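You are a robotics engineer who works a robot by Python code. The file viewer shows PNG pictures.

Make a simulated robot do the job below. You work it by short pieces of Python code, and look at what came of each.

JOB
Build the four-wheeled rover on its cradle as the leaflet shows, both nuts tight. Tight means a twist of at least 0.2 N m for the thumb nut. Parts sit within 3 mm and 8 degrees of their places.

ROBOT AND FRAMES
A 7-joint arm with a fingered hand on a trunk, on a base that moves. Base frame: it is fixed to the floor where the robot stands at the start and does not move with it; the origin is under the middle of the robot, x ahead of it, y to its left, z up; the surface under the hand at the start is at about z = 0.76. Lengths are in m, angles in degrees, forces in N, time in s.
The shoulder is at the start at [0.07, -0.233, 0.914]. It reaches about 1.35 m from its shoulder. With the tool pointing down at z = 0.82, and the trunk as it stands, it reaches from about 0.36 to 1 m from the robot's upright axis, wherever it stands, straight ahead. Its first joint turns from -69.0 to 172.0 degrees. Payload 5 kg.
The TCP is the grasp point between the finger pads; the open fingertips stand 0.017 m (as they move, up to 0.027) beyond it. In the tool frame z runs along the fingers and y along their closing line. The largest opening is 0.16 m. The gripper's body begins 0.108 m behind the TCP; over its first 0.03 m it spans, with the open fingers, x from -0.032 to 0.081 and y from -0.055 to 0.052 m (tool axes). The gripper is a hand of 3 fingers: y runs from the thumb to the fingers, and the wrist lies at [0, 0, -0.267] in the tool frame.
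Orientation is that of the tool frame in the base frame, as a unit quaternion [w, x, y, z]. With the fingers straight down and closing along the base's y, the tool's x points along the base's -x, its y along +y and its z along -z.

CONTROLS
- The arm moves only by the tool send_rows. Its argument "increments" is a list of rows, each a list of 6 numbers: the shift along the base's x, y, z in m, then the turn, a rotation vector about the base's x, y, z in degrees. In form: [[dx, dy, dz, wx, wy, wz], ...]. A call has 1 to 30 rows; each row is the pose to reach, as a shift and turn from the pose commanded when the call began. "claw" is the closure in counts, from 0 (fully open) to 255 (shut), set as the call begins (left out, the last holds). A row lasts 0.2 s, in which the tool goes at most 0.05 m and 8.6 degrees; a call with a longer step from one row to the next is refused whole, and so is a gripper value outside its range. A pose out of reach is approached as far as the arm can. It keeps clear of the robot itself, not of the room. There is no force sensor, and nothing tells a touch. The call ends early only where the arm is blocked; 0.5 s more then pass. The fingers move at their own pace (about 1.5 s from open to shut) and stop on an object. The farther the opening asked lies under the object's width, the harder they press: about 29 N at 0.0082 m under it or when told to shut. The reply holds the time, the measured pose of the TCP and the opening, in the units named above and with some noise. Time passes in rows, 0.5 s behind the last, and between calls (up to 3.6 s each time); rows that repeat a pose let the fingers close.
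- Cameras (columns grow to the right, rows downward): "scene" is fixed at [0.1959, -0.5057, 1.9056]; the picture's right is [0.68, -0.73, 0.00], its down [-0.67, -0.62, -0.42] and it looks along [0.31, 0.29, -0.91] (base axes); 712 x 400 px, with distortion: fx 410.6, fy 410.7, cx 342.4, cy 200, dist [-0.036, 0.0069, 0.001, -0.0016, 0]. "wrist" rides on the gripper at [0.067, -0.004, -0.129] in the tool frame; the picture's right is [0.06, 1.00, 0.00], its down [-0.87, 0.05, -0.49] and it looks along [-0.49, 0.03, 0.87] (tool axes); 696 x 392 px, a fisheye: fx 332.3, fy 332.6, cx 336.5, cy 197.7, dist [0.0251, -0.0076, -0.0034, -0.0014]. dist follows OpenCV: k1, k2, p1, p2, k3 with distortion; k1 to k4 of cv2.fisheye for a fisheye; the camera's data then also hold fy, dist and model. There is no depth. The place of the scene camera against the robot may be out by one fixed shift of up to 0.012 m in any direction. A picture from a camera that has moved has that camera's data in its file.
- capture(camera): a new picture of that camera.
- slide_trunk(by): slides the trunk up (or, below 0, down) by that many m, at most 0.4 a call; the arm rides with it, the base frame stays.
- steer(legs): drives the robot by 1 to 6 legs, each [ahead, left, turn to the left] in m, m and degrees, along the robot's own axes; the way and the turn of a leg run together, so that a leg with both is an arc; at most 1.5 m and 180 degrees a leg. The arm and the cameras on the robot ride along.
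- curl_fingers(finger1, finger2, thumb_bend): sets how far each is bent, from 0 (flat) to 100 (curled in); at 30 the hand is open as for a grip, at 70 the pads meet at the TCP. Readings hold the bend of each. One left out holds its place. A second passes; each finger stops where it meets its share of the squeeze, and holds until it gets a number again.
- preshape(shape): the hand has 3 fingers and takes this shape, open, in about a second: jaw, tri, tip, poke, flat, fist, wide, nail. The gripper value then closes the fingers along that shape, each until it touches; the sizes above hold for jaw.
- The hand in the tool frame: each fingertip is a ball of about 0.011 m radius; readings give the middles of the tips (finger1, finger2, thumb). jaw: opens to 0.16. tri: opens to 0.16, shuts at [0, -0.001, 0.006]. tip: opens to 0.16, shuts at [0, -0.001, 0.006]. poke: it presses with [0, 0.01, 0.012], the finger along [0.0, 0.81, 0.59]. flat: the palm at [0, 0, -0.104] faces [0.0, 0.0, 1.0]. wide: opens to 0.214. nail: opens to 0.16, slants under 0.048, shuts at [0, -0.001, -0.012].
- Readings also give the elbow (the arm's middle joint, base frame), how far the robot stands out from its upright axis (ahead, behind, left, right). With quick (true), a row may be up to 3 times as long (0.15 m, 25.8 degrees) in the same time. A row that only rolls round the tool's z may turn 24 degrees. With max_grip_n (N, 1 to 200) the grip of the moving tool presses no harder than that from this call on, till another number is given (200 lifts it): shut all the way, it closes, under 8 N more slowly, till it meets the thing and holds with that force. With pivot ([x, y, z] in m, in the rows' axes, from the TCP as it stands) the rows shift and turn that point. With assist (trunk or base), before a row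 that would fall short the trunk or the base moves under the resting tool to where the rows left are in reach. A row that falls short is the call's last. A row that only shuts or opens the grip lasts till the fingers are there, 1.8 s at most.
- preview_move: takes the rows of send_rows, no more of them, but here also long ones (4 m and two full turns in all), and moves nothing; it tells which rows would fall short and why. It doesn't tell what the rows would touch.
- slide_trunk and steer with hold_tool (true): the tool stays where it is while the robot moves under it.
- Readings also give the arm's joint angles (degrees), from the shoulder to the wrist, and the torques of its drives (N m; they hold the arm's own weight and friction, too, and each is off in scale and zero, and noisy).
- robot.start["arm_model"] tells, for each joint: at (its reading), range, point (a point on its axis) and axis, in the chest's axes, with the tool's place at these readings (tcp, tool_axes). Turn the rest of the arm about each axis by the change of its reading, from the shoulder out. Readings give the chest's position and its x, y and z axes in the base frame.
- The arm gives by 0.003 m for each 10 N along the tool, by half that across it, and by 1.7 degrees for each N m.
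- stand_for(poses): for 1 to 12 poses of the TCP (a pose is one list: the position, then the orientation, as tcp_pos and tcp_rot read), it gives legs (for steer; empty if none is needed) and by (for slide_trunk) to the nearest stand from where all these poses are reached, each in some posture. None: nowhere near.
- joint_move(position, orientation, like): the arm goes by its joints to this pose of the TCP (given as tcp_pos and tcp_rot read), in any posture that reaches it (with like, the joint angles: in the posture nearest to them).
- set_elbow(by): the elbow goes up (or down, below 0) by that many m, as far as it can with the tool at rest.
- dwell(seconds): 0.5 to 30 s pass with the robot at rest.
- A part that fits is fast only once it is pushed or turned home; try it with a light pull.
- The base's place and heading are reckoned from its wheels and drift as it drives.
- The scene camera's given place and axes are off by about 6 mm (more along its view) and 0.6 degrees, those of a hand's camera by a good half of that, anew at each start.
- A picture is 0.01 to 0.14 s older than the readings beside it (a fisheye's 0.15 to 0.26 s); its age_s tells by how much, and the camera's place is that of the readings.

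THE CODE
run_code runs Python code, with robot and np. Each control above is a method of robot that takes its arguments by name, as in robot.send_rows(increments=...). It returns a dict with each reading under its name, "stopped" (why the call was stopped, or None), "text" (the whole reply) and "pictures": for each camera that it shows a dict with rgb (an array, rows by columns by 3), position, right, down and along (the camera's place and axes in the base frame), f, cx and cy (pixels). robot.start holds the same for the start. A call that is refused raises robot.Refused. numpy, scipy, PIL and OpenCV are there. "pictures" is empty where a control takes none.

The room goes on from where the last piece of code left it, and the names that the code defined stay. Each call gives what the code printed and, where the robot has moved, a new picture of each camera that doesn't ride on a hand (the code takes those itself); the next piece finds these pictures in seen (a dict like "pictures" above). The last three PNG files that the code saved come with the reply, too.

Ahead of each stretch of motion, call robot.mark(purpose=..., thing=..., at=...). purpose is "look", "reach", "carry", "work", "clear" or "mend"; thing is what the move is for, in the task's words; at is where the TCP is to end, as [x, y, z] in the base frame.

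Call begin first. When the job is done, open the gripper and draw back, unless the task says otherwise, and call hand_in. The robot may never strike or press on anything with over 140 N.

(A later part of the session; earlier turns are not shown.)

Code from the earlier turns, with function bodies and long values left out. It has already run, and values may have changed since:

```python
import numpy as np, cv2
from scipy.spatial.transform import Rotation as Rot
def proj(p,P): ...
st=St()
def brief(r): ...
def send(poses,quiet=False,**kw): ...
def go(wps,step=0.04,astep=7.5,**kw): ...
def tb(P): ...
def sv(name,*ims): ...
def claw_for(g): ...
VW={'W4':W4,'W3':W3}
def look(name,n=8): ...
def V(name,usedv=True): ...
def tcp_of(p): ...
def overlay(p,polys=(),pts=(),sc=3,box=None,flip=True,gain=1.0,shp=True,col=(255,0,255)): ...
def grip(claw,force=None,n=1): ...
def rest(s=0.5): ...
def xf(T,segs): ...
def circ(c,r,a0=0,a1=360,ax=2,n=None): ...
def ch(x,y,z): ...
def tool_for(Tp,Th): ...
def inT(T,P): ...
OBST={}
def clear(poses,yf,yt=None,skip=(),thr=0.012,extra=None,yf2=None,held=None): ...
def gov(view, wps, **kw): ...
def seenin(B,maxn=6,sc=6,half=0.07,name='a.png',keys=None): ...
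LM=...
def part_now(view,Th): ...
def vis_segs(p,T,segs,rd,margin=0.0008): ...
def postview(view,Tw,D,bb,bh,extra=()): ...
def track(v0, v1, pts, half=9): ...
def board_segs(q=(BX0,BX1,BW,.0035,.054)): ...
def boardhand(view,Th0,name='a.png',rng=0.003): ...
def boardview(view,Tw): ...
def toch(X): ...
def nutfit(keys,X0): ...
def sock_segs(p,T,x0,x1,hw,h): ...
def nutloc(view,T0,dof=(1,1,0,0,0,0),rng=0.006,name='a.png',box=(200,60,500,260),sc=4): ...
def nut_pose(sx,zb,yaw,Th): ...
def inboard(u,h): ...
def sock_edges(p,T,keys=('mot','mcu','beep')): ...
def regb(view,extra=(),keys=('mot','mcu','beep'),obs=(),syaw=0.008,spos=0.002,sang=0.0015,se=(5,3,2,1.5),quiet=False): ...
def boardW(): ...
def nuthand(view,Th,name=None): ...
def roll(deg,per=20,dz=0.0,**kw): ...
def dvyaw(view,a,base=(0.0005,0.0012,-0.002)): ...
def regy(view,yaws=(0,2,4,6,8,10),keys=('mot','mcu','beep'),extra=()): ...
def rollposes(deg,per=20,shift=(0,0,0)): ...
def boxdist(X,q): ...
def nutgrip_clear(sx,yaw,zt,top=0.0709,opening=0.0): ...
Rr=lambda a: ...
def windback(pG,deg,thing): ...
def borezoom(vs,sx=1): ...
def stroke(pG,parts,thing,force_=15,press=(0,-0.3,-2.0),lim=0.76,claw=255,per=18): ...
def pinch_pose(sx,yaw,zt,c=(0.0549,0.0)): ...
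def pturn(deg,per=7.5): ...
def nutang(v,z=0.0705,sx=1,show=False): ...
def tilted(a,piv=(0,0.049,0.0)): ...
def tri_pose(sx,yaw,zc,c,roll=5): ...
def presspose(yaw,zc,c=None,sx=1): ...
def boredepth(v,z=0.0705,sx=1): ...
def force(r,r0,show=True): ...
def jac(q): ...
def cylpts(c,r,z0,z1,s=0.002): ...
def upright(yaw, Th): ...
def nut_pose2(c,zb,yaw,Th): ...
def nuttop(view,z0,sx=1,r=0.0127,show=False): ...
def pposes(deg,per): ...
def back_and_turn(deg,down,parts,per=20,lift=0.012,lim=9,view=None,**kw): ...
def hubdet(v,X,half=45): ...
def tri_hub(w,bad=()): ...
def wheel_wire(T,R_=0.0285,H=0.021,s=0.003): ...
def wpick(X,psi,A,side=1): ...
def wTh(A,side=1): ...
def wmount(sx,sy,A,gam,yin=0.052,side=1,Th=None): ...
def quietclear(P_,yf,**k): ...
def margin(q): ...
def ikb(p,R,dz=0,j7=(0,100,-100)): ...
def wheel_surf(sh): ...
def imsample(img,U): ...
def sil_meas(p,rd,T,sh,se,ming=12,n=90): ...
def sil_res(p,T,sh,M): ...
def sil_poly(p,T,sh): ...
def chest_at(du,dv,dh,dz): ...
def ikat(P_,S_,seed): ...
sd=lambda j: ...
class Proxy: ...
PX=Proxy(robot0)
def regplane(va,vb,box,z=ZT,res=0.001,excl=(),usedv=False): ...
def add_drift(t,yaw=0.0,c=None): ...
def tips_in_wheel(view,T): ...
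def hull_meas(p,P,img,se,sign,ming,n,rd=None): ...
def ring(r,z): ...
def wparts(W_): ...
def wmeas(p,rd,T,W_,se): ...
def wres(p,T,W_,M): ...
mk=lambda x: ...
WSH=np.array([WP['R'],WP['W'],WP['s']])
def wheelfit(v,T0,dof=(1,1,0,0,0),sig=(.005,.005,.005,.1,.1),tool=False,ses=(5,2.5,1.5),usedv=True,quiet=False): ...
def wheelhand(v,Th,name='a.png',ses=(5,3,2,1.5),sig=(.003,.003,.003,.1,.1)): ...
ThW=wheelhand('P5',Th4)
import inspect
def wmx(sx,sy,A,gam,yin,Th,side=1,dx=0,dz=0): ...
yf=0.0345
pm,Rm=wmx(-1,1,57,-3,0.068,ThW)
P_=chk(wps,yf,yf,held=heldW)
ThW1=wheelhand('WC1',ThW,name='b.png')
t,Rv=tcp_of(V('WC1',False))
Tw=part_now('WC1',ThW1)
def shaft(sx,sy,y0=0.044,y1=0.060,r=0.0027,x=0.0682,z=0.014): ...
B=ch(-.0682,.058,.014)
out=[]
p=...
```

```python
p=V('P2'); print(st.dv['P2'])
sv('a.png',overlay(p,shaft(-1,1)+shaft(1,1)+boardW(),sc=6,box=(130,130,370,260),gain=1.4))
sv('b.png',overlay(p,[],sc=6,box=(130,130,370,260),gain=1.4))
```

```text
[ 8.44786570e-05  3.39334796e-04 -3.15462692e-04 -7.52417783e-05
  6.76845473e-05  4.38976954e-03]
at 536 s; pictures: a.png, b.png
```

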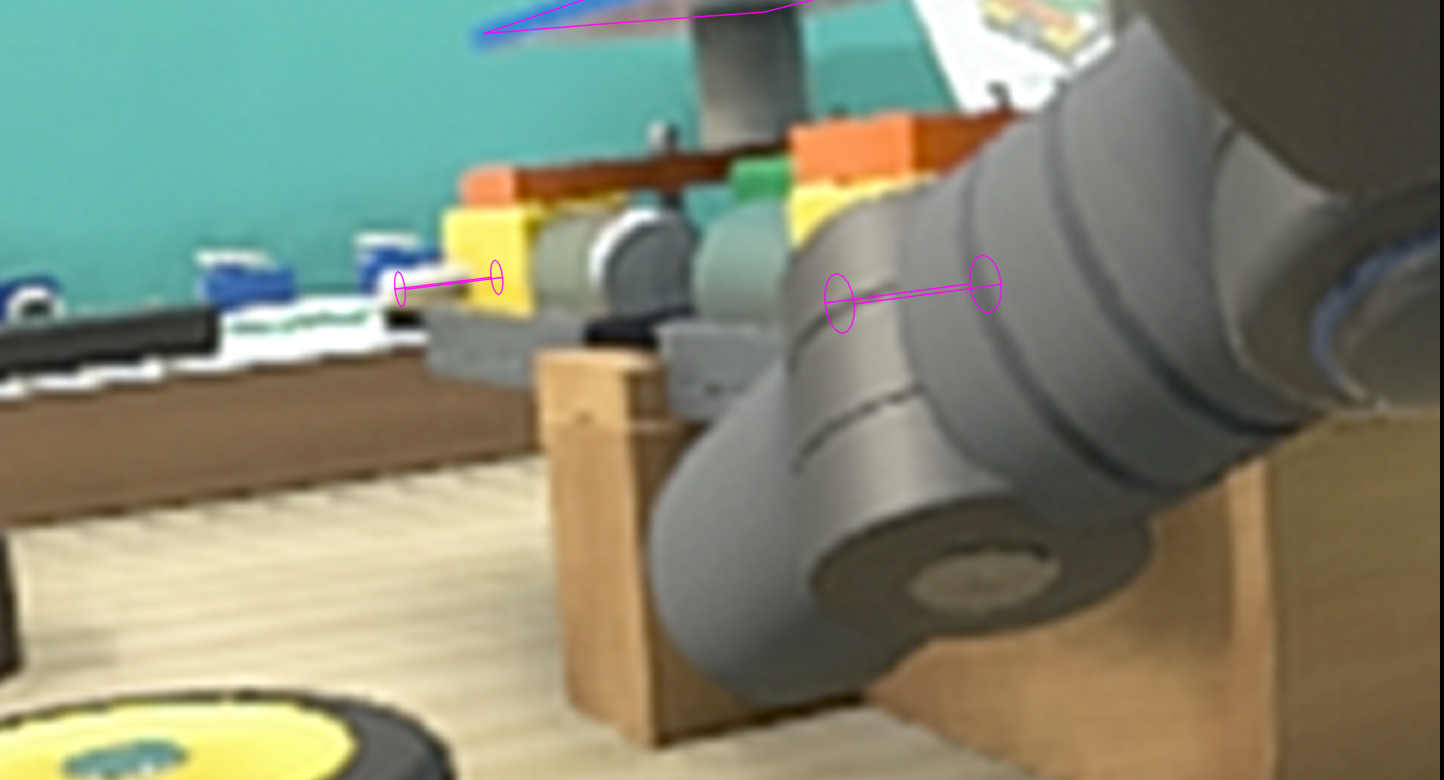

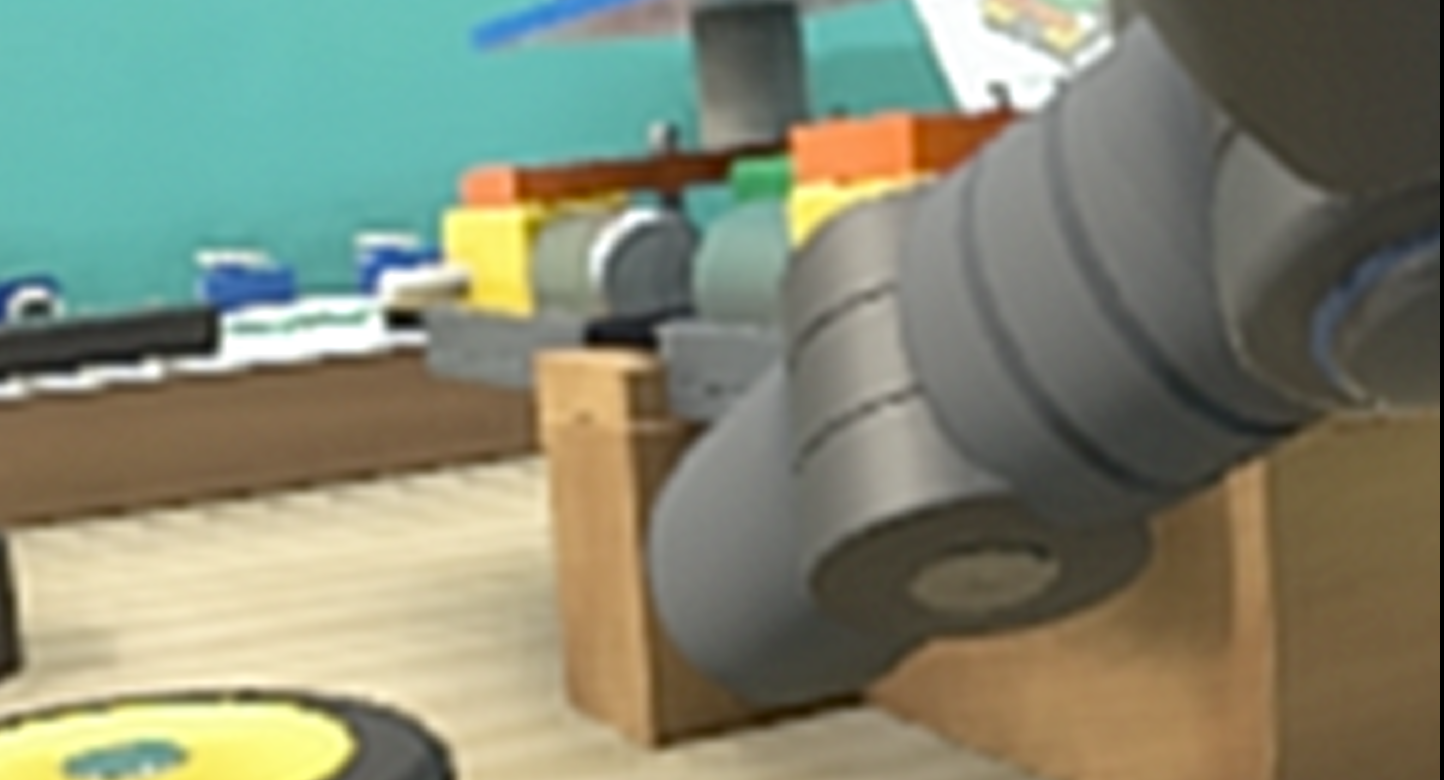

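```python
def shaftx(view,sx,sy,ys=(0.0495,0.056),x0=0.0682,z=0.014):
    from scipy.ndimage import map_coordinates
    p=V(view); im=p['rgb'].astype(float); g=im.min(2); out=[]
    for y in np.linspace(ys[0],ys[1],5):
        xs=sx*x0+np.linspace(-.007,.007,141); uv=proj(p,np.array([ch(x,sy*y,z) for x in xs])); f=map_coordinates(g,uv[:,::-1].T,order=3); d=np.gradient(f)
        a=d[:70].argmax(); b=70+d[70:].argmin(); out.append((y*1000,(xs[a]+xs[b])*500,(xs[b]-xs[a])*1000))
    print(np.round(out,1).tolist()); return np.median(np.array(out)[:,1])/1000
xs=shaftx('WC1',-1,1); shaftx('WC1',1,1)
```

```text
[[49.5, -67.3, 5.8], [51.1, -67.4, 5.1], [52.8, -67.4, 5.1], [54.4, -67.4, 5.5], [56.0, -67.3, 5.6]]
[[49.5, 68.6, 6.9], [51.1, 69.1, 5.9], [52.8, 69.1, 6.1], [54.4, 69.2, 6.1], [56.0, 69.3, 5.8]]
at 536 s; pictures: none, as the robot has not moved
```

```python
def wtarget(Tw,Th,sy,x,y,z=0.014,gain=1.0):
    n=Tw[1][:,2]; m=st.CH[1][:,1]*sy; ax=np.cross(n,m); Q=Rot.from_rotvec(gain*ax/max(1e-9,np.linalg.norm(ax))*np.arcsin(np.linalg.norm(ax))).as_matrix()
    return tool_for((ch(x,sy*y,z),Q@Tw[1]),Th)
def wlook(name,Th,sx,sy,keys=('mot','mcu','beep'),show=True,ys=None):
    look(name); Th1=wheelhand(name,Th,name=None); t,Rv=tcp_of(V(name,False))
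    regb(name,xf((t,Rv),[inT(Th1,wheel_surf(WSH))]),spos=0.003,keys=keys)
    t,Rv=tcp_of(V(name)); Tw=(t+Rv@Th1[0],Rv@Th1[1]); print('  wheel inner centre',np.round(st.CH[1].T@(Tw[0]-st.CH[0])*1000,1),'axis',np.round(np.degrees(st.CH[1].T@Tw[1][:,2])[[0,2]],1))
    if show:
        p=V(name); sv('a.png',overlay(p,shaft(sx,sy)+boardW()+[sil_poly(p,Tw,WSH)]+xf(Tw,[circ((0,0,0),0.0027)]),sc=4,box=(120,0,470,215),gain=1.4))
    return Th1,Tw
p1,R1=wtarget(Tw,ThW1,1,-0.0674,0.0622)
PX.mark(purpose='carry',thing='wheel, onto the left front shaft',at=p1.tolist())
gov('WC1',[(p1,R1,0.003)]); rest(); r0=dict(st.last)
ThW2,Tw=wlook('WC2',ThW1,-1,1)
```

```text
t 536.9 tcp [0.2741, 0.0347, 0.8179] err mm [2.  0.8 0.4] deg [-0.  -0.2  0.1] gap 0.0489 stopped None
 wheel WC2 {'t': 48, 'h': 52, 'g': 39} med 0.14 d [ 0.  -0.3 -0.1  5.3 -0.7] sd [0.26 0.07 0.06 1.97 2.32]
  centre in tool [8.6 0.9 7.9] A 56.8 skew 10.7
 regb WC2 n 227 / 285 med 0.24 dv [-1.6 -1.2 -0.3] [ 0.01 -0.01  0.02  0.77]
  wheel inner centre [-66.9  62.9  14. ] axis [-0.  -0.1]
at 537 s; pictures: scene, a.png
```

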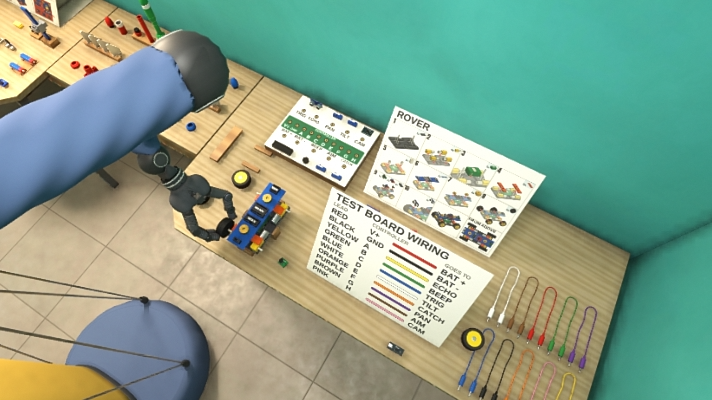

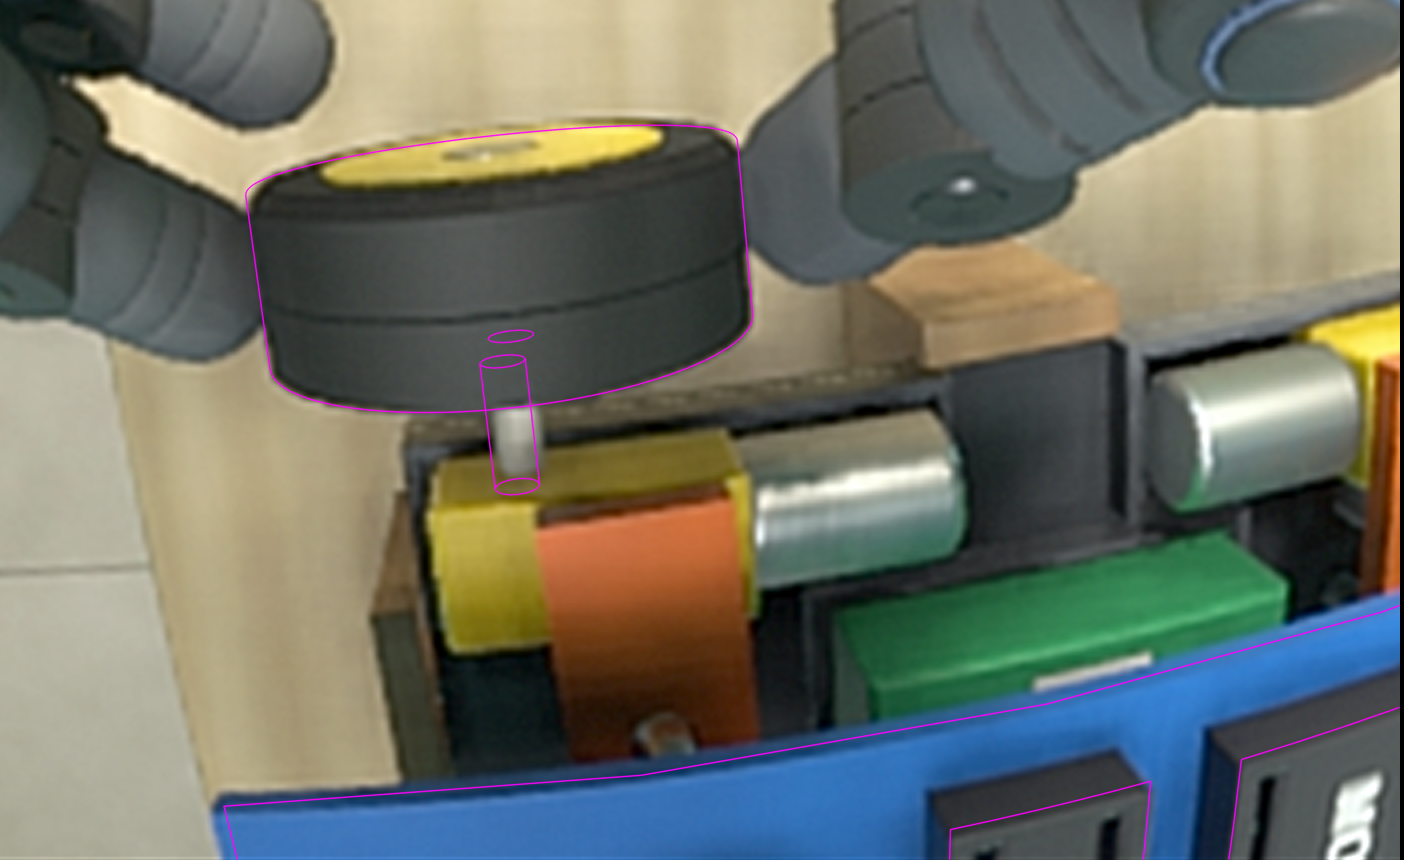

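```python
p1,R1=wtarget(Tw,ThW2,1,-0.0674,0.0565,gain=0)
PX.mark(purpose='work',thing='wheel, pushed onto the left front shaft',at=p1.tolist())
gov('WC2',[(p1,None,0.0015)]); rest(); force(st.last,r0)
ThW3,Tw=wlook('WC3',ThW2,-1,1)
```

```text
t 538.8 tcp [0.275, 0.0284, 0.8179] err mm [2.  0.9 0.3] deg [-0.  -0.2  0.1] gap 0.0489 stopped None
  F(chassis axes) [ 0.2 -1.8 -0.2] resid [-0.4  -0.43 -0.02 -0.1  -0.03 -0.    0.04]
 wheel WC3 {'t': 40, 'h': 0, 'g': 0} med 0.3 d [ 1.9 -0.1 -1.  -5.2  9.8] sd [0.49 0.1  0.13 9.   3.52]
  centre in tool [ 8.4  0.7 10.1] A 57.4 skew 11.0
 regb WC3 n 244 / 316 med 0.25 dv [-0.3 -1.  -0.5] [ 0.01 -0.02  0.01  0.22]
  wheel inner centre [-66.5  55.9  12.6] axis [ 0.2 -0.6]
at 539 s; pictures: scene, a.png
```

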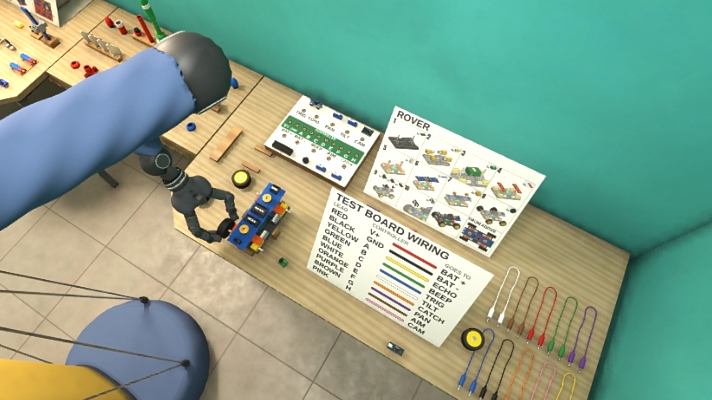

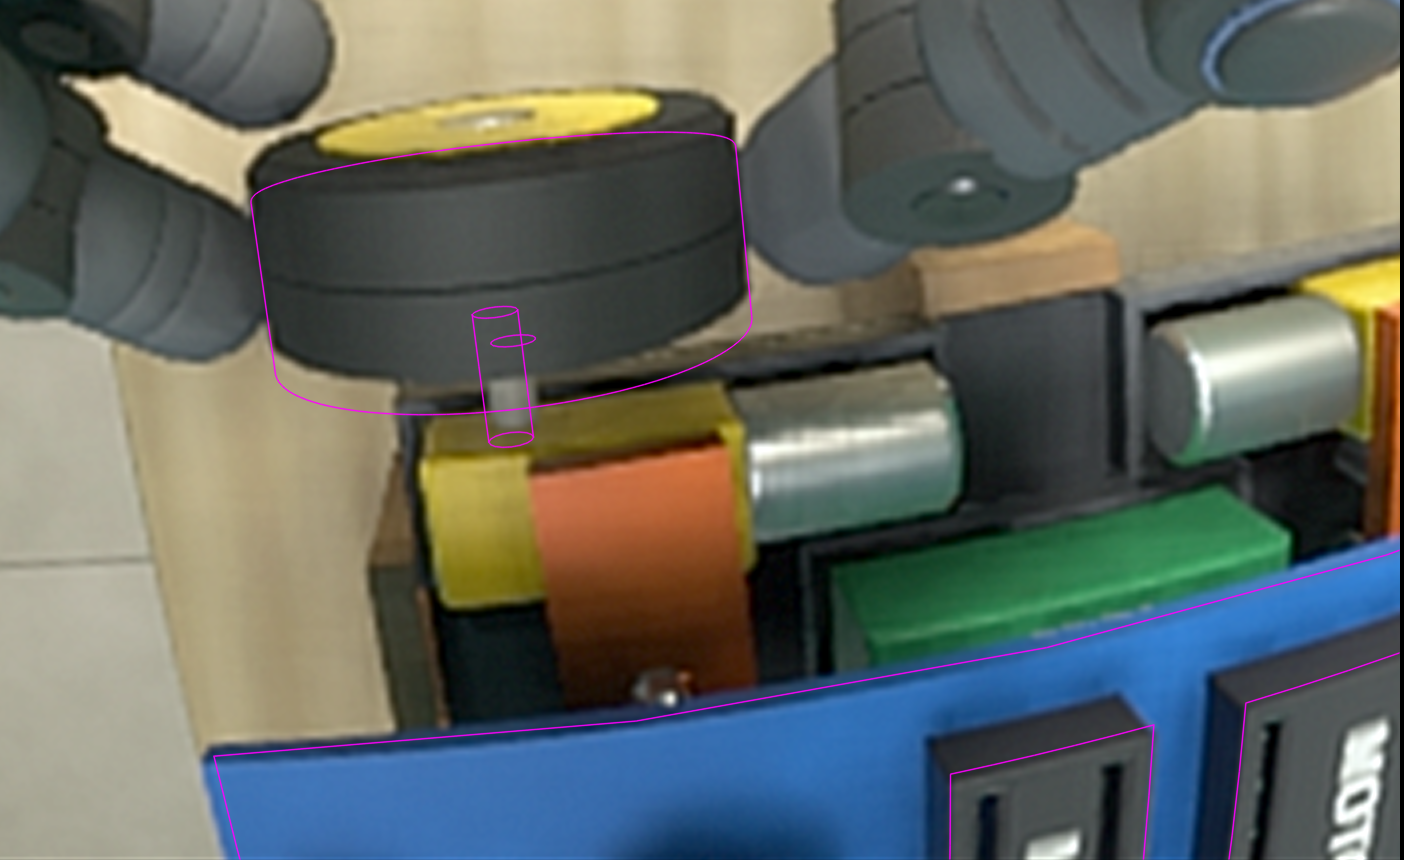

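```python
for v in('P4','P5','WC1','WC2','WC3'):
    rd=VW[v]['rd']; ft=np.array(rd['fingertips']); print(v,rd['finger_gap'],rd['fingertips'],rd['bend'],'f1-th',round(np.linalg.norm(ft[0]-ft[2])*1000,1))
T0=(ThW2[0]+ThW2[1][:,2]*0.0033,ThW2[1])
ThW3=wheelhand('WC3',T0,name='b.png')
t,Rv=tcp_of(V('WC3')); Tw=(t+Rv@ThW3[0],Rv@ThW3[1]); print('  wheel inner centre',np.round(st.CH[1].T@(Tw[0]-st.CH[0])*1000,1),'axis',np.round(np.degrees(st.CH[1].T@Tw[1][:,2])[[0,2]],1))
for v,Th in(('WC2',ThW2),('WC3',ThW3)):
    print([np.round(Th[1].T@(np.array(X)-Th[0])*1000,1) for X in VW[v]['rd']['fingertips']])
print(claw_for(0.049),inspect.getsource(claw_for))
```

```text
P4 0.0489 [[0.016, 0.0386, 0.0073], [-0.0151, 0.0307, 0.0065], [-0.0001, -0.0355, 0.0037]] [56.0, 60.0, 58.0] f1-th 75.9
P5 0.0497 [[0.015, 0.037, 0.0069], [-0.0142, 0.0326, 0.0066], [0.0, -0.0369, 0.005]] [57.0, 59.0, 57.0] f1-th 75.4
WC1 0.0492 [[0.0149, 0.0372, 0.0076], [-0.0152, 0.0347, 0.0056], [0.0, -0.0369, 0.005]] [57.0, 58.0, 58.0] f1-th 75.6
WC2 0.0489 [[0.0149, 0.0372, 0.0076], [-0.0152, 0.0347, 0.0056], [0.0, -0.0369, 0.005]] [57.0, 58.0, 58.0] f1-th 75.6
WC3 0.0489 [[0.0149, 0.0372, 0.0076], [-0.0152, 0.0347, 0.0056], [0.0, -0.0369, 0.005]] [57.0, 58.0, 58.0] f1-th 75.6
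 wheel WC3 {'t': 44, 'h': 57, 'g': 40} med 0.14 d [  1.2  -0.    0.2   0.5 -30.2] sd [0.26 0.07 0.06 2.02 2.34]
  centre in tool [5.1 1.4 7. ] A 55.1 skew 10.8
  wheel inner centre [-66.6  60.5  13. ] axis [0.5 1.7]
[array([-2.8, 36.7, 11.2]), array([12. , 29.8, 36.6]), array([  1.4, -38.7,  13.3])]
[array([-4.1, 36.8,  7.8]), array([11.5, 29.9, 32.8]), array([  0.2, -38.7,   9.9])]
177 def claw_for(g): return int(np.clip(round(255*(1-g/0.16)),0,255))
at 539 s; pictures: b.png
```

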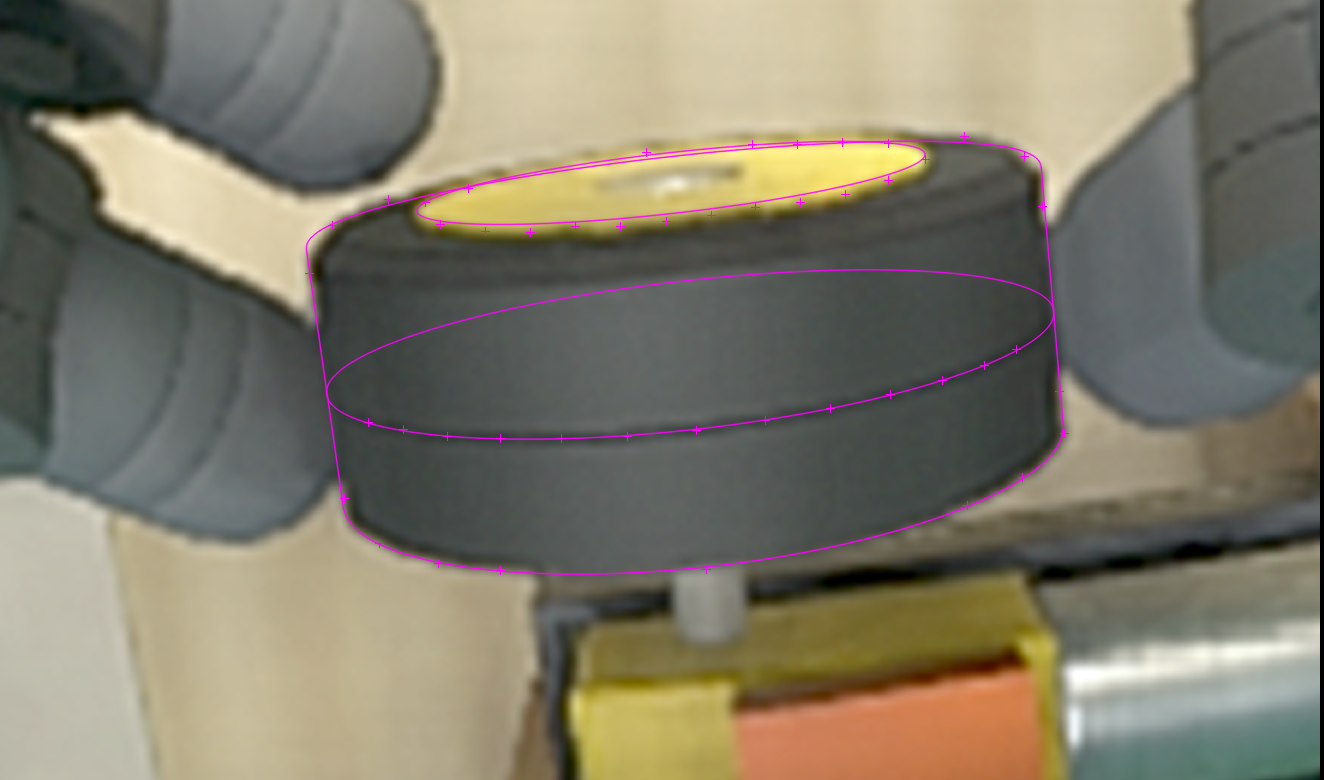

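```python
grip(claw_for(0.042),26,n=2); force(st.last,r0)
ThW4,Tw=wlook('WC4',ThW3,-1,1); shaftx('WC4',-1,1,ys=(0.049,0.051))
print([np.round(ThW4[1].T@(np.array(X)-ThW4[0])*1000,1) for X in VW['WC4']['rd']['fingertips']])
```

```text
t 540.4 tcp [0.275, 0.028, 0.8178] err mm [2.  0.5 0.2] deg [-0.  -0.2  0.1] gap 0.0461 stopped None
   tips [[0.0149, 0.0372, 0.0076], [-0.0149, 0.0279, 0.0068], [0.0, -0.0341, 0.0043]] bend [57.0, 61.0, 58.0]
  F(chassis axes) [ 0.2 -0.2 -0.9] resid [ 0.1  -0.32 -0.14 -0.15 -0.    0.03  0.05]
 wheel WC4 {'t': 44, 'h': 37, 'g': 40} med 0.16 d [ -1.    1.4   0.3 -31.5  43.5] sd [0.3  0.1  0.09 2.08 3.43]
  centre in tool [5.7 2.8 6.1] A 57.7 skew 12.7
 regb WC4 n 181 / 312 med 0.27 dv [-0.6 -0.1 -0.5] [ 0.02 -0.04 -0.01 -0.31]
  wheel inner centre [-67.3  61.8  14.3] axis [-0.7 -0.9]
[[49.0, -67.1, 5.5], [49.5, -67.0, 5.5], [50.0, -67.0, 5.7], [50.5, -66.9, 5.7], [51.0, -67.0, 5.6]]
[array([-2.9, 35.4,  8.5]), array([12.3, 21.2, 31.8]), array([  0.7, -37.4,   9.3])]
at 540 s; pictures: scene, a.png
```

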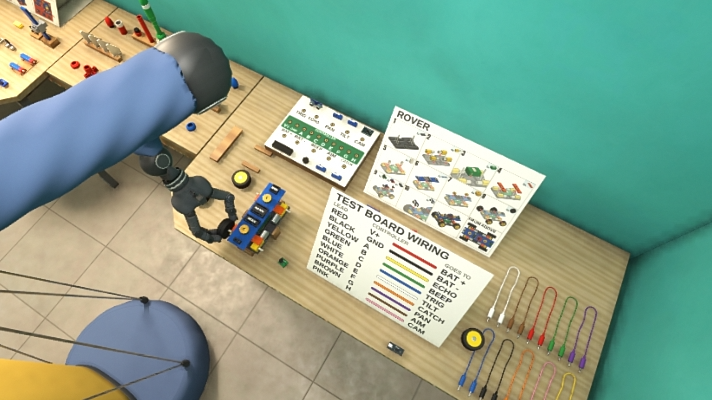

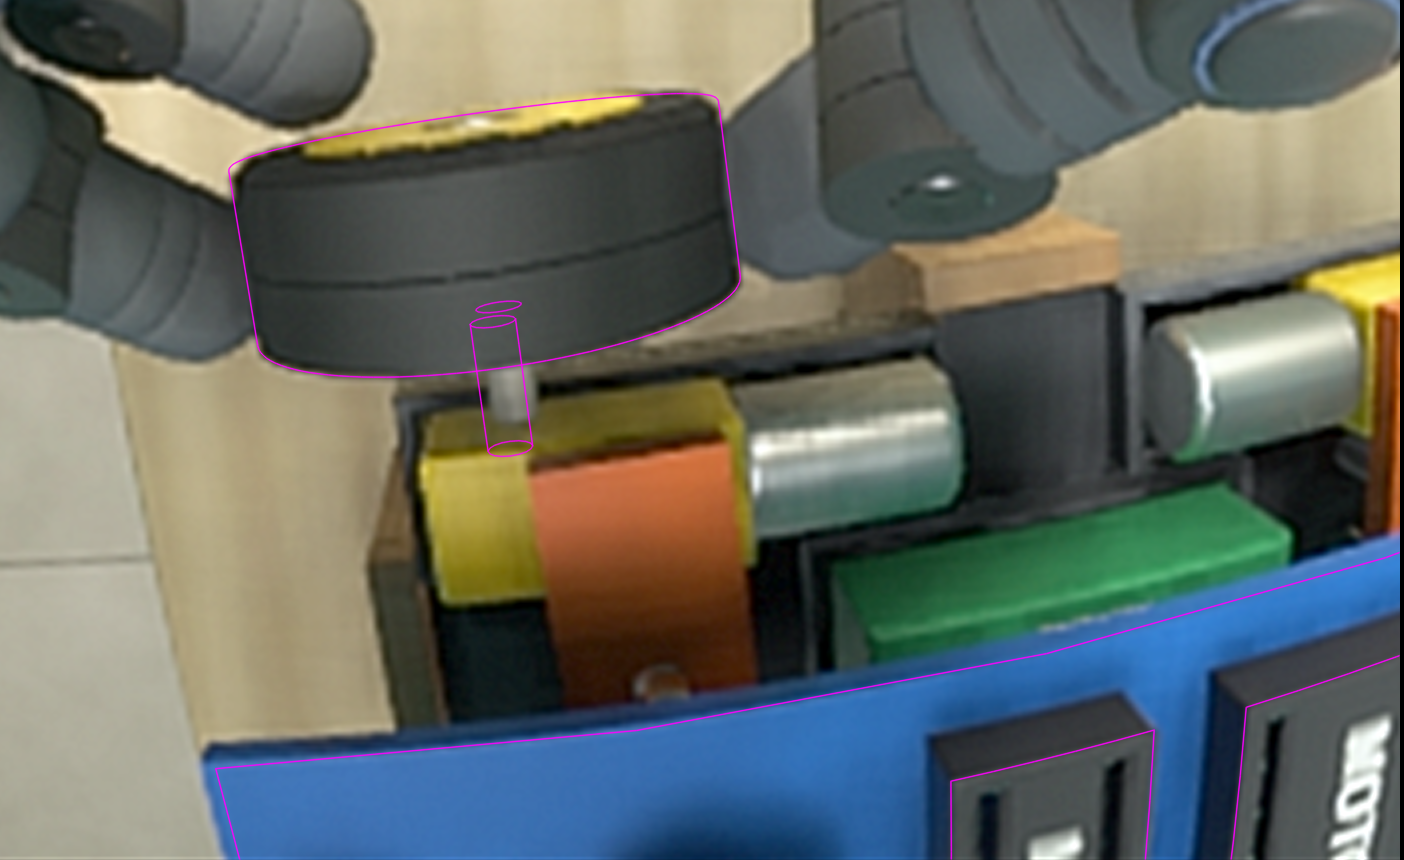

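```python
r0=dict(st.last)
go([(st.p+st.CH[1]@np.array([0.0002,-0.004,-0.0002]),None,0.0014)]); rest(); force(st.last,r0)
ThW5,Tw=wlook('WC5',ThW4,-1,1)
print([np.round(ThW5[1].T@(np.array(X)-ThW5[0])*1000,1) for X in VW['WC5']['rd']['fingertips']])
```

```text
t 541.4 tcp [0.2759, 0.025, 0.8163] err mm [ 1.8  1.4 -1.1] deg [-0.  -0.2  0.1] gap 0.0466 stopped None
  F(chassis axes) [ 0.7 -3.7 -1.2] resid [-0.1   0.36  0.19  0.07  0.   -0.01 -0.03]
 wheel WC5 {'t': 60, 'g': 40} med 0.18 d [ 1.3  0.  -0.7  0.9 53.8] sd [0.46 0.11 0.09 2.29 2.11]
  centre in tool [5.5 2.7 7.6] A 60.8 skew 12.3
 regb WC5 n 257 / 337 med 0.22 dv [-0.5 -0.2 -1.3] [ 0.03 -0.05 -0.02 -0.57]
  wheel inner centre [-67.4  58.5  13.2] axis [-0.2 -3.9]
[array([-4.2, 35.4,  9. ]), array([ 8.5, 21.7, 34. ]), array([ -0.6, -37.4,  10. ])]
at 542 s; pictures: scene, a.png
```

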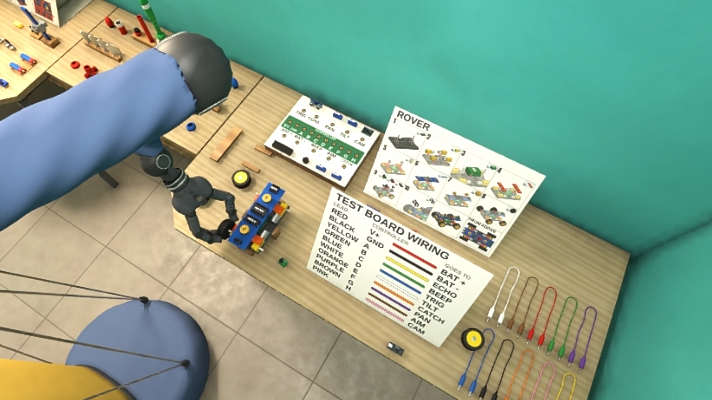

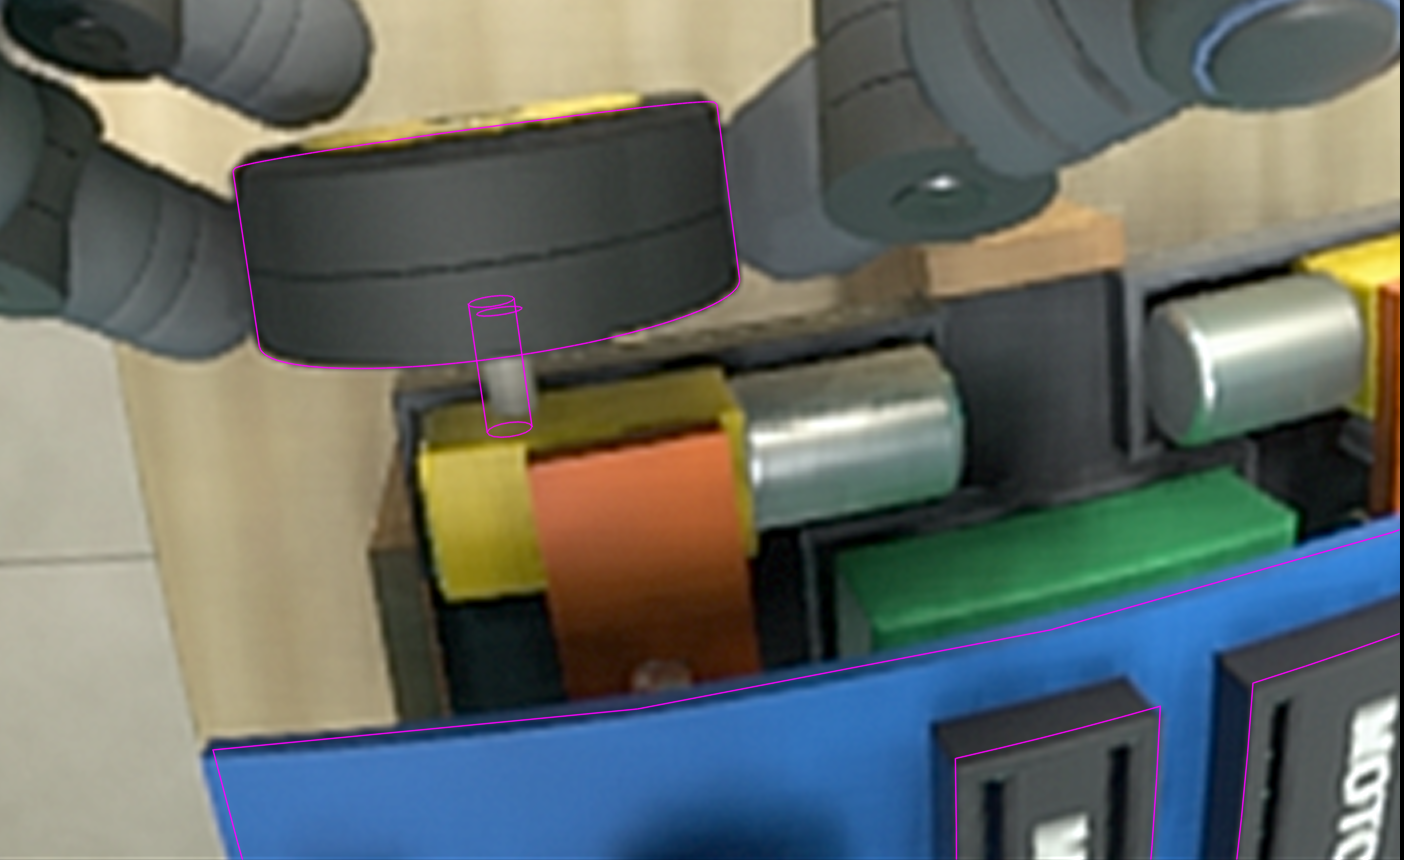

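```python
go([(st.p+st.CH[1]@np.array([0.0002,-0.0005,0.0015]),None),(st.p+st.CH[1]@np.array([0.0003,-0.0035,0.0015]),None,0.0015)]); rest(); force(st.last,r0)
ThW6,Tw=wlook('WC6',ThW5,-1,1)
print([np.round(ThW6[1].T@(np.array(X)-ThW6[0])*1000,1) for X in VW['WC6']['rd']['fingertips']])
```

```text
t 543.0 tcp [0.2758, 0.0227, 0.8181] err mm [ 0.6  2.5 -0.8] deg [-0.  -0.1 -0.1] gap 0.0466 stopped None
  F(chassis axes) [ 1.2 -2.3 -2.5] resid [ 0.29  0.1  -0.25  0.48  0.02 -0.07 -0.06]
 wheel WC6 {'t': 62, 'g': 40} med 0.12 d [-1.1  0.5  0.9  4.5  0.2] sd [0.39 0.1  0.05 2.04 1.84]
  centre in tool [5.4 3.4 6.2] A 60.8 skew 12.0
 regb WC6 n 271 / 353 med 0.27 dv [-0.6  0.7 -1.3] [ 0.04 -0.05 -0.03 -0.9 ]
  wheel inner centre [-67.1  57.7  15. ] axis [ 0.4 -4. ]
[array([-4. , 35.9,  7.8]), array([ 8.8, 17.1, 32.9]), array([  0.1, -36.4,   9.6])]
at 543 s; pictures: scene, a.png
```

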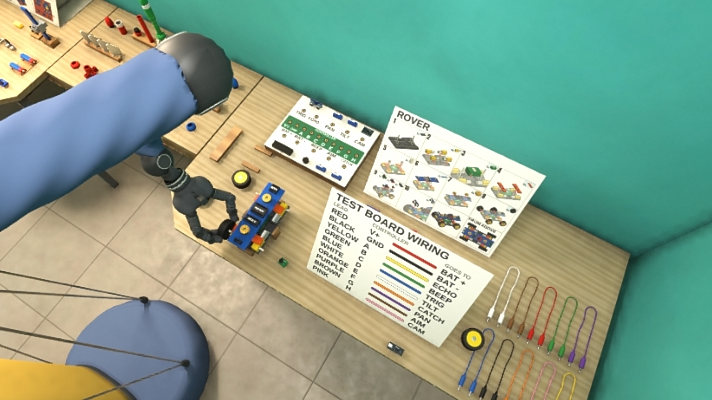

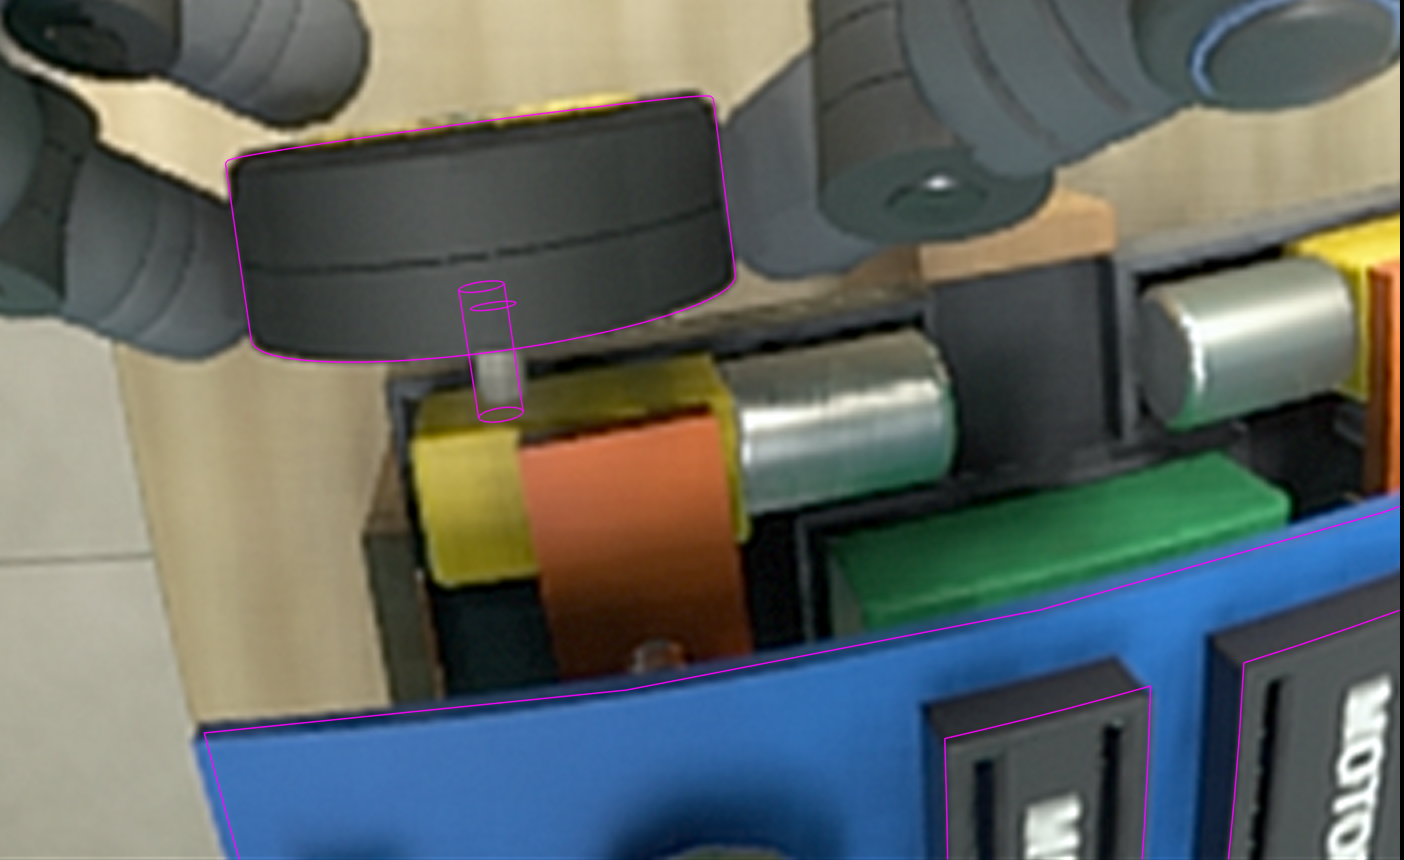

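```python
L=OBST['leaflet']; print(tb(L.min(0)) if False else np.round(np.array([tb(x) for x in L]).min(0),3),np.round(np.array([tb(x) for x in L]).max(0),3))
B=L.mean(0); print(tb(B))
seenin(B,maxn=3,half=0.2)
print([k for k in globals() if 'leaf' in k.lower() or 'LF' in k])
import os; print(os.listdir('.'))
```

```text
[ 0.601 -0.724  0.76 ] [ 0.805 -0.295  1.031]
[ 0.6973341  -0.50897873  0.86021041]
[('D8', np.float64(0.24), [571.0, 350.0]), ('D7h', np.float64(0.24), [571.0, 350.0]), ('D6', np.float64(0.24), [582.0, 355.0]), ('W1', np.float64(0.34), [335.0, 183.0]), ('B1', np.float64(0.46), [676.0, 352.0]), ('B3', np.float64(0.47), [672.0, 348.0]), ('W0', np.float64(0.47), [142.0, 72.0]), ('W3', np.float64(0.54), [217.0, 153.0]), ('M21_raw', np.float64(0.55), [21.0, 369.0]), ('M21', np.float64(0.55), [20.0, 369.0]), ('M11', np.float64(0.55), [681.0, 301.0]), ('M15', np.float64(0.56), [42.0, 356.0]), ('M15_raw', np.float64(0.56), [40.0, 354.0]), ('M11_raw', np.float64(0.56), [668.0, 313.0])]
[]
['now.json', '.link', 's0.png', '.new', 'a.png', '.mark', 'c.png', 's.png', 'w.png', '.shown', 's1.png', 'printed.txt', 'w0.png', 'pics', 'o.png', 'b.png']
at 543 s; pictures: a.png
```

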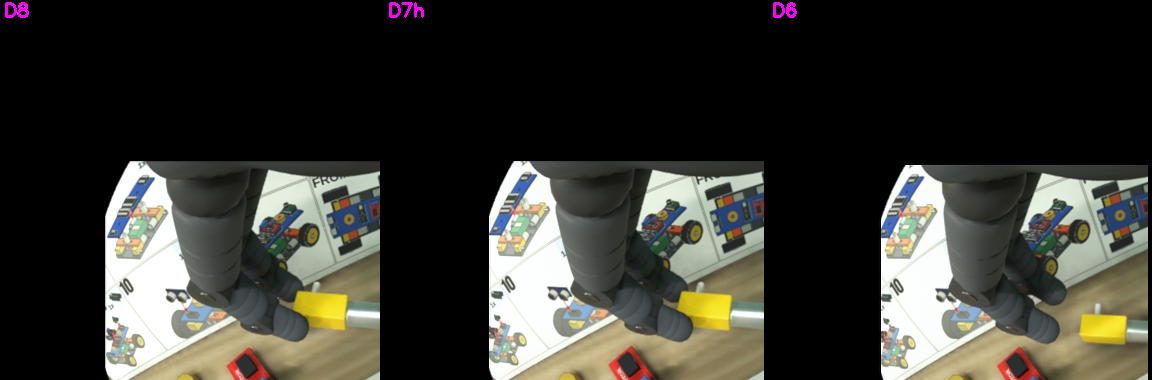

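```python
sv('a.png',overlay(V('W1'),sc=4,box=(140,50,540,300),gain=0.8))
sv('b.png',overlay(V('D6'),sc=5,box=(330,200,696,392),gain=0.8))
```

```text
at 543 s; pictures: a.png, b.png
```

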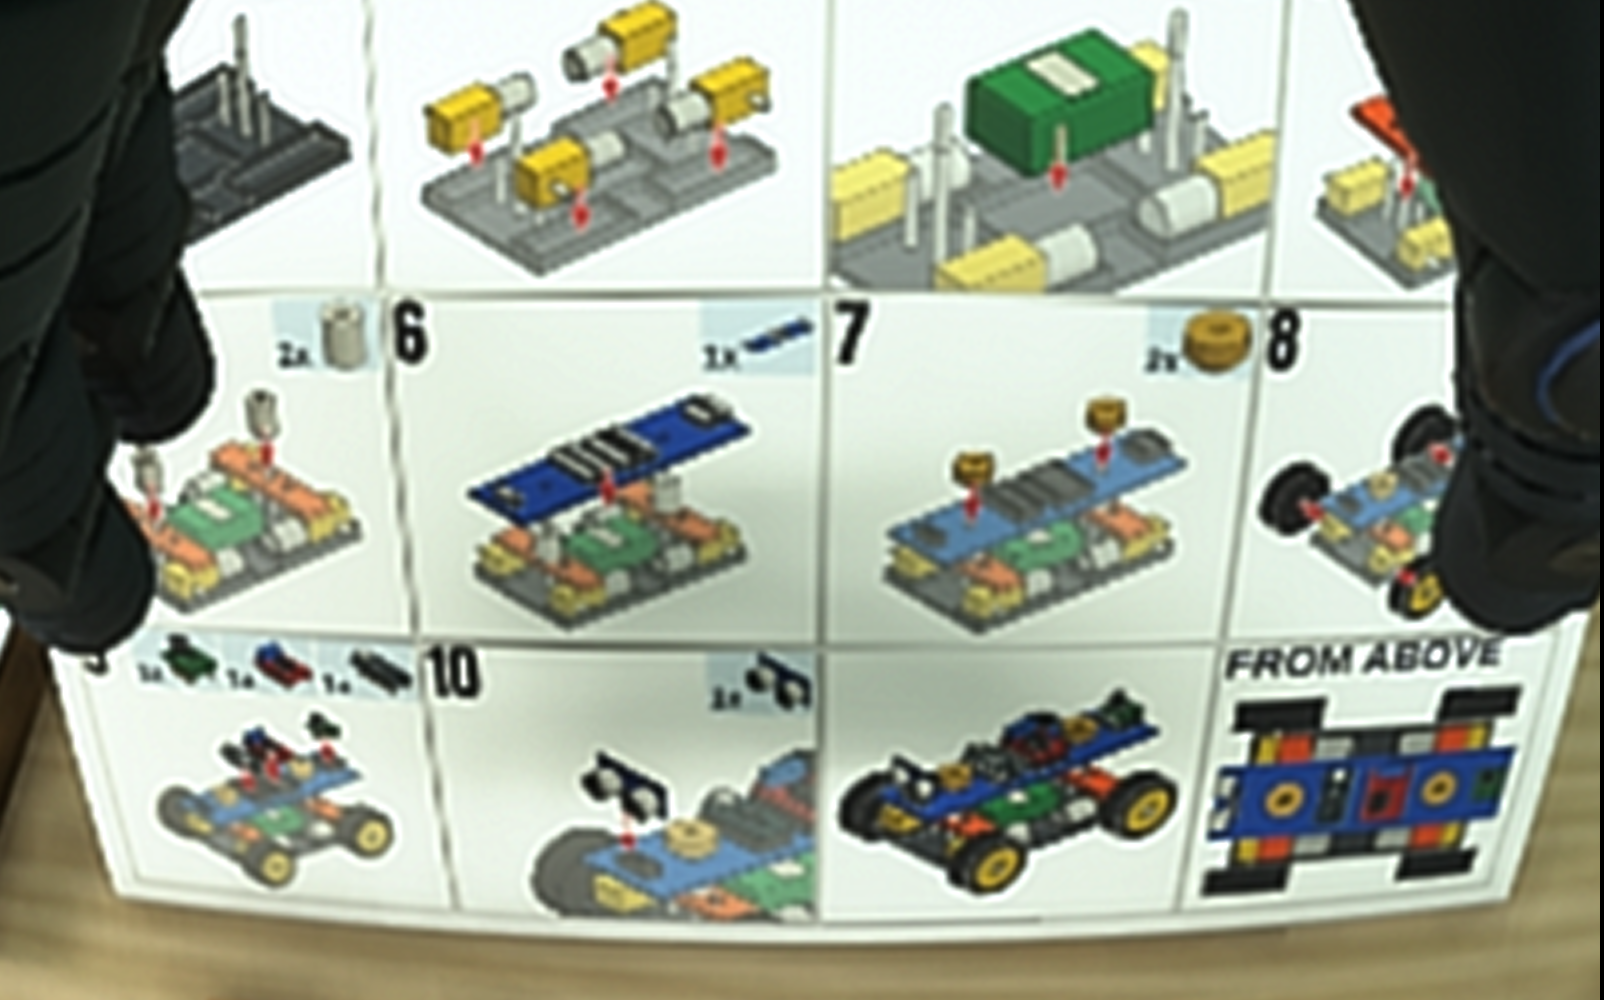

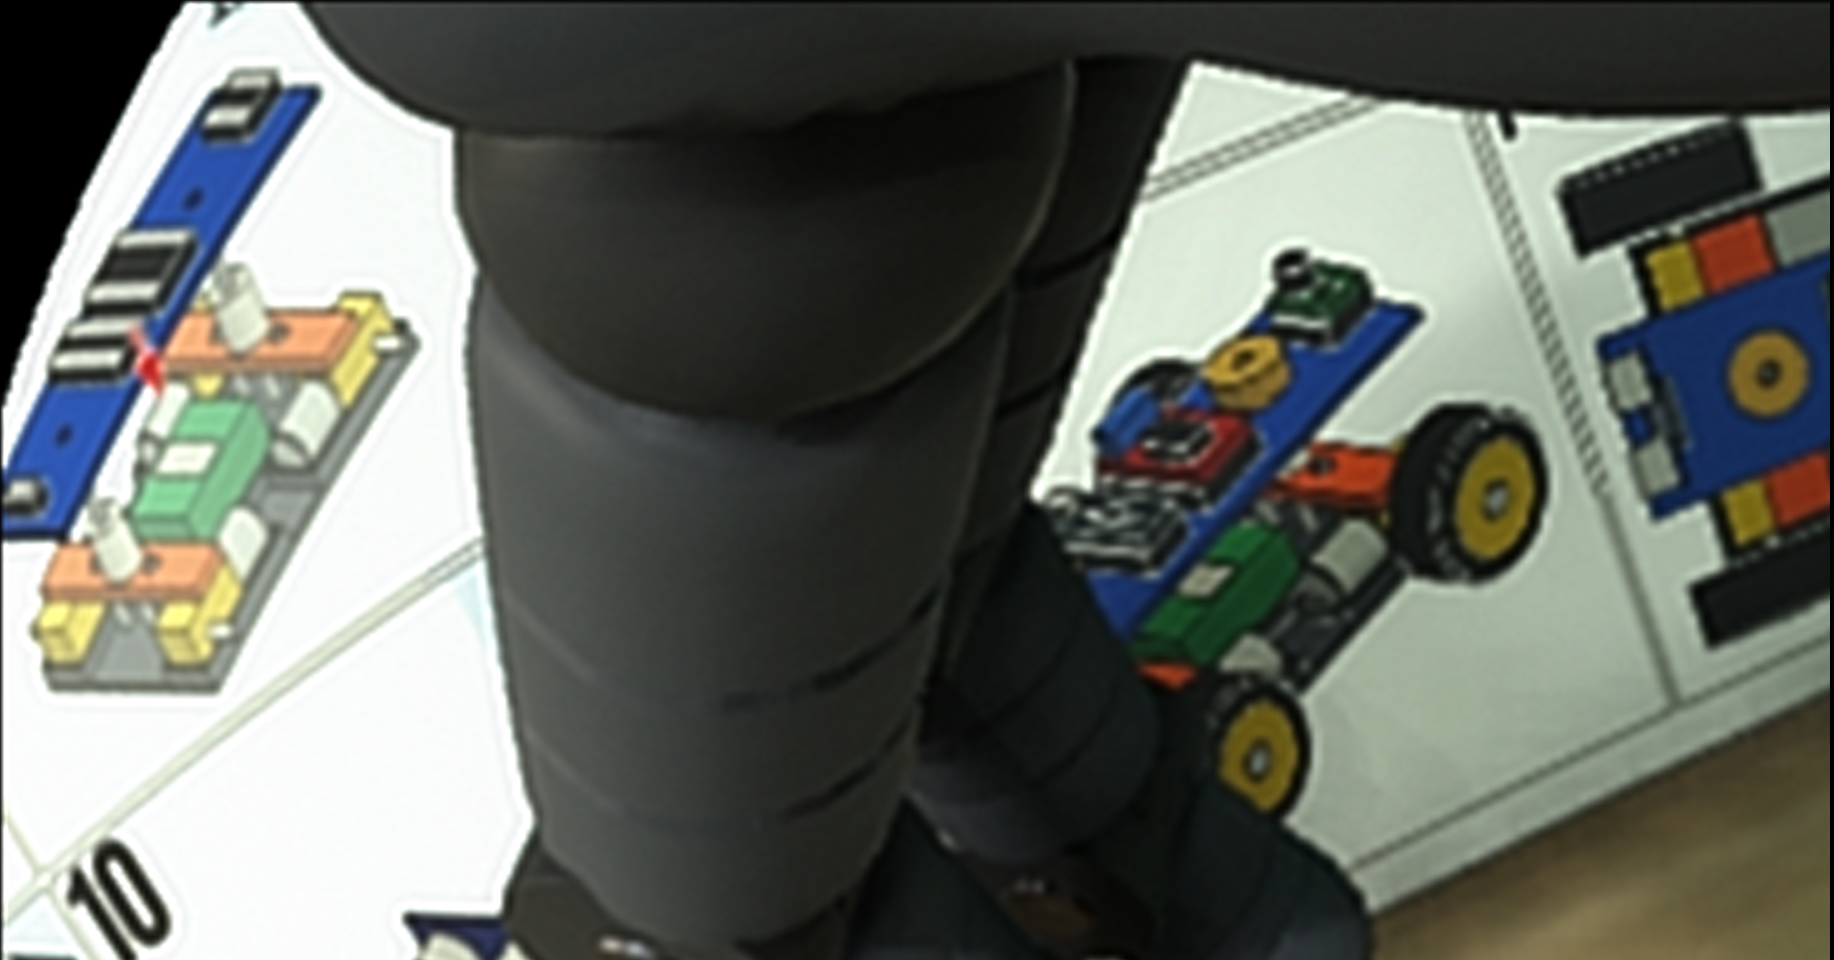

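```python
p1,R1=wtarget(Tw,ThW6,1,-0.0671,0.0577,z=0.0142)
p2=p1+st.CH[1]@np.array([0,-0.004,0])
clear((p2,R1),yf,yf,thr=0.012)
gov('WC6',[(p1,R1),(p2,R1,0.0015)]); rest(); force(st.last,r0)
ThW7,Tw=wlook('WC7',ThW6,-1,1)
print([np.round(ThW7[1].T@(np.array(X)-ThW7[0])*1000,1) for X in VW['WC7']['rd']['fingertips']])
```

```text
clear: {'walls': (2.3, 'thtip', 0), 'cradle': (7.4, 'thtip', 0), 'motNL': (5.4, 'thtip', 0)} of 1
t 544.7 tcp [0.2789, 0.0186, 0.8194] err mm [3.  2.4 0.2] deg [0.1 0.1 0.1] gap 0.0457 stopped None
  F(chassis axes) [ 0.3 -4.9 -1.1] resid [ 0.33  1.14  0.25  0.29  0.04 -0.03  0.12]
 wheel WC7 {'t': 54, 'g': 40} med 0.17 d [-0.7  0.5  0.3 -0.6  8.2] sd [0.51 0.12 0.05 2.   1.99]
  centre in tool [5.6 3.9 5.5] A 61.3 skew 12.0
 regb WC7 n 294 / 360 med 0.19 dv [-0.1 -0.6 -0.4] [ 0.03 -0.05 -0.03 -0.79]
  wheel inner centre [-67.   52.9  15.6] axis [-0.3 -0.1]
[array([-3.3, 35.4,  7.5]), array([10. , 18.5, 32.2]), array([  0.8, -36.9,   9.3])]
at 545 s; pictures: scene, a.png
```

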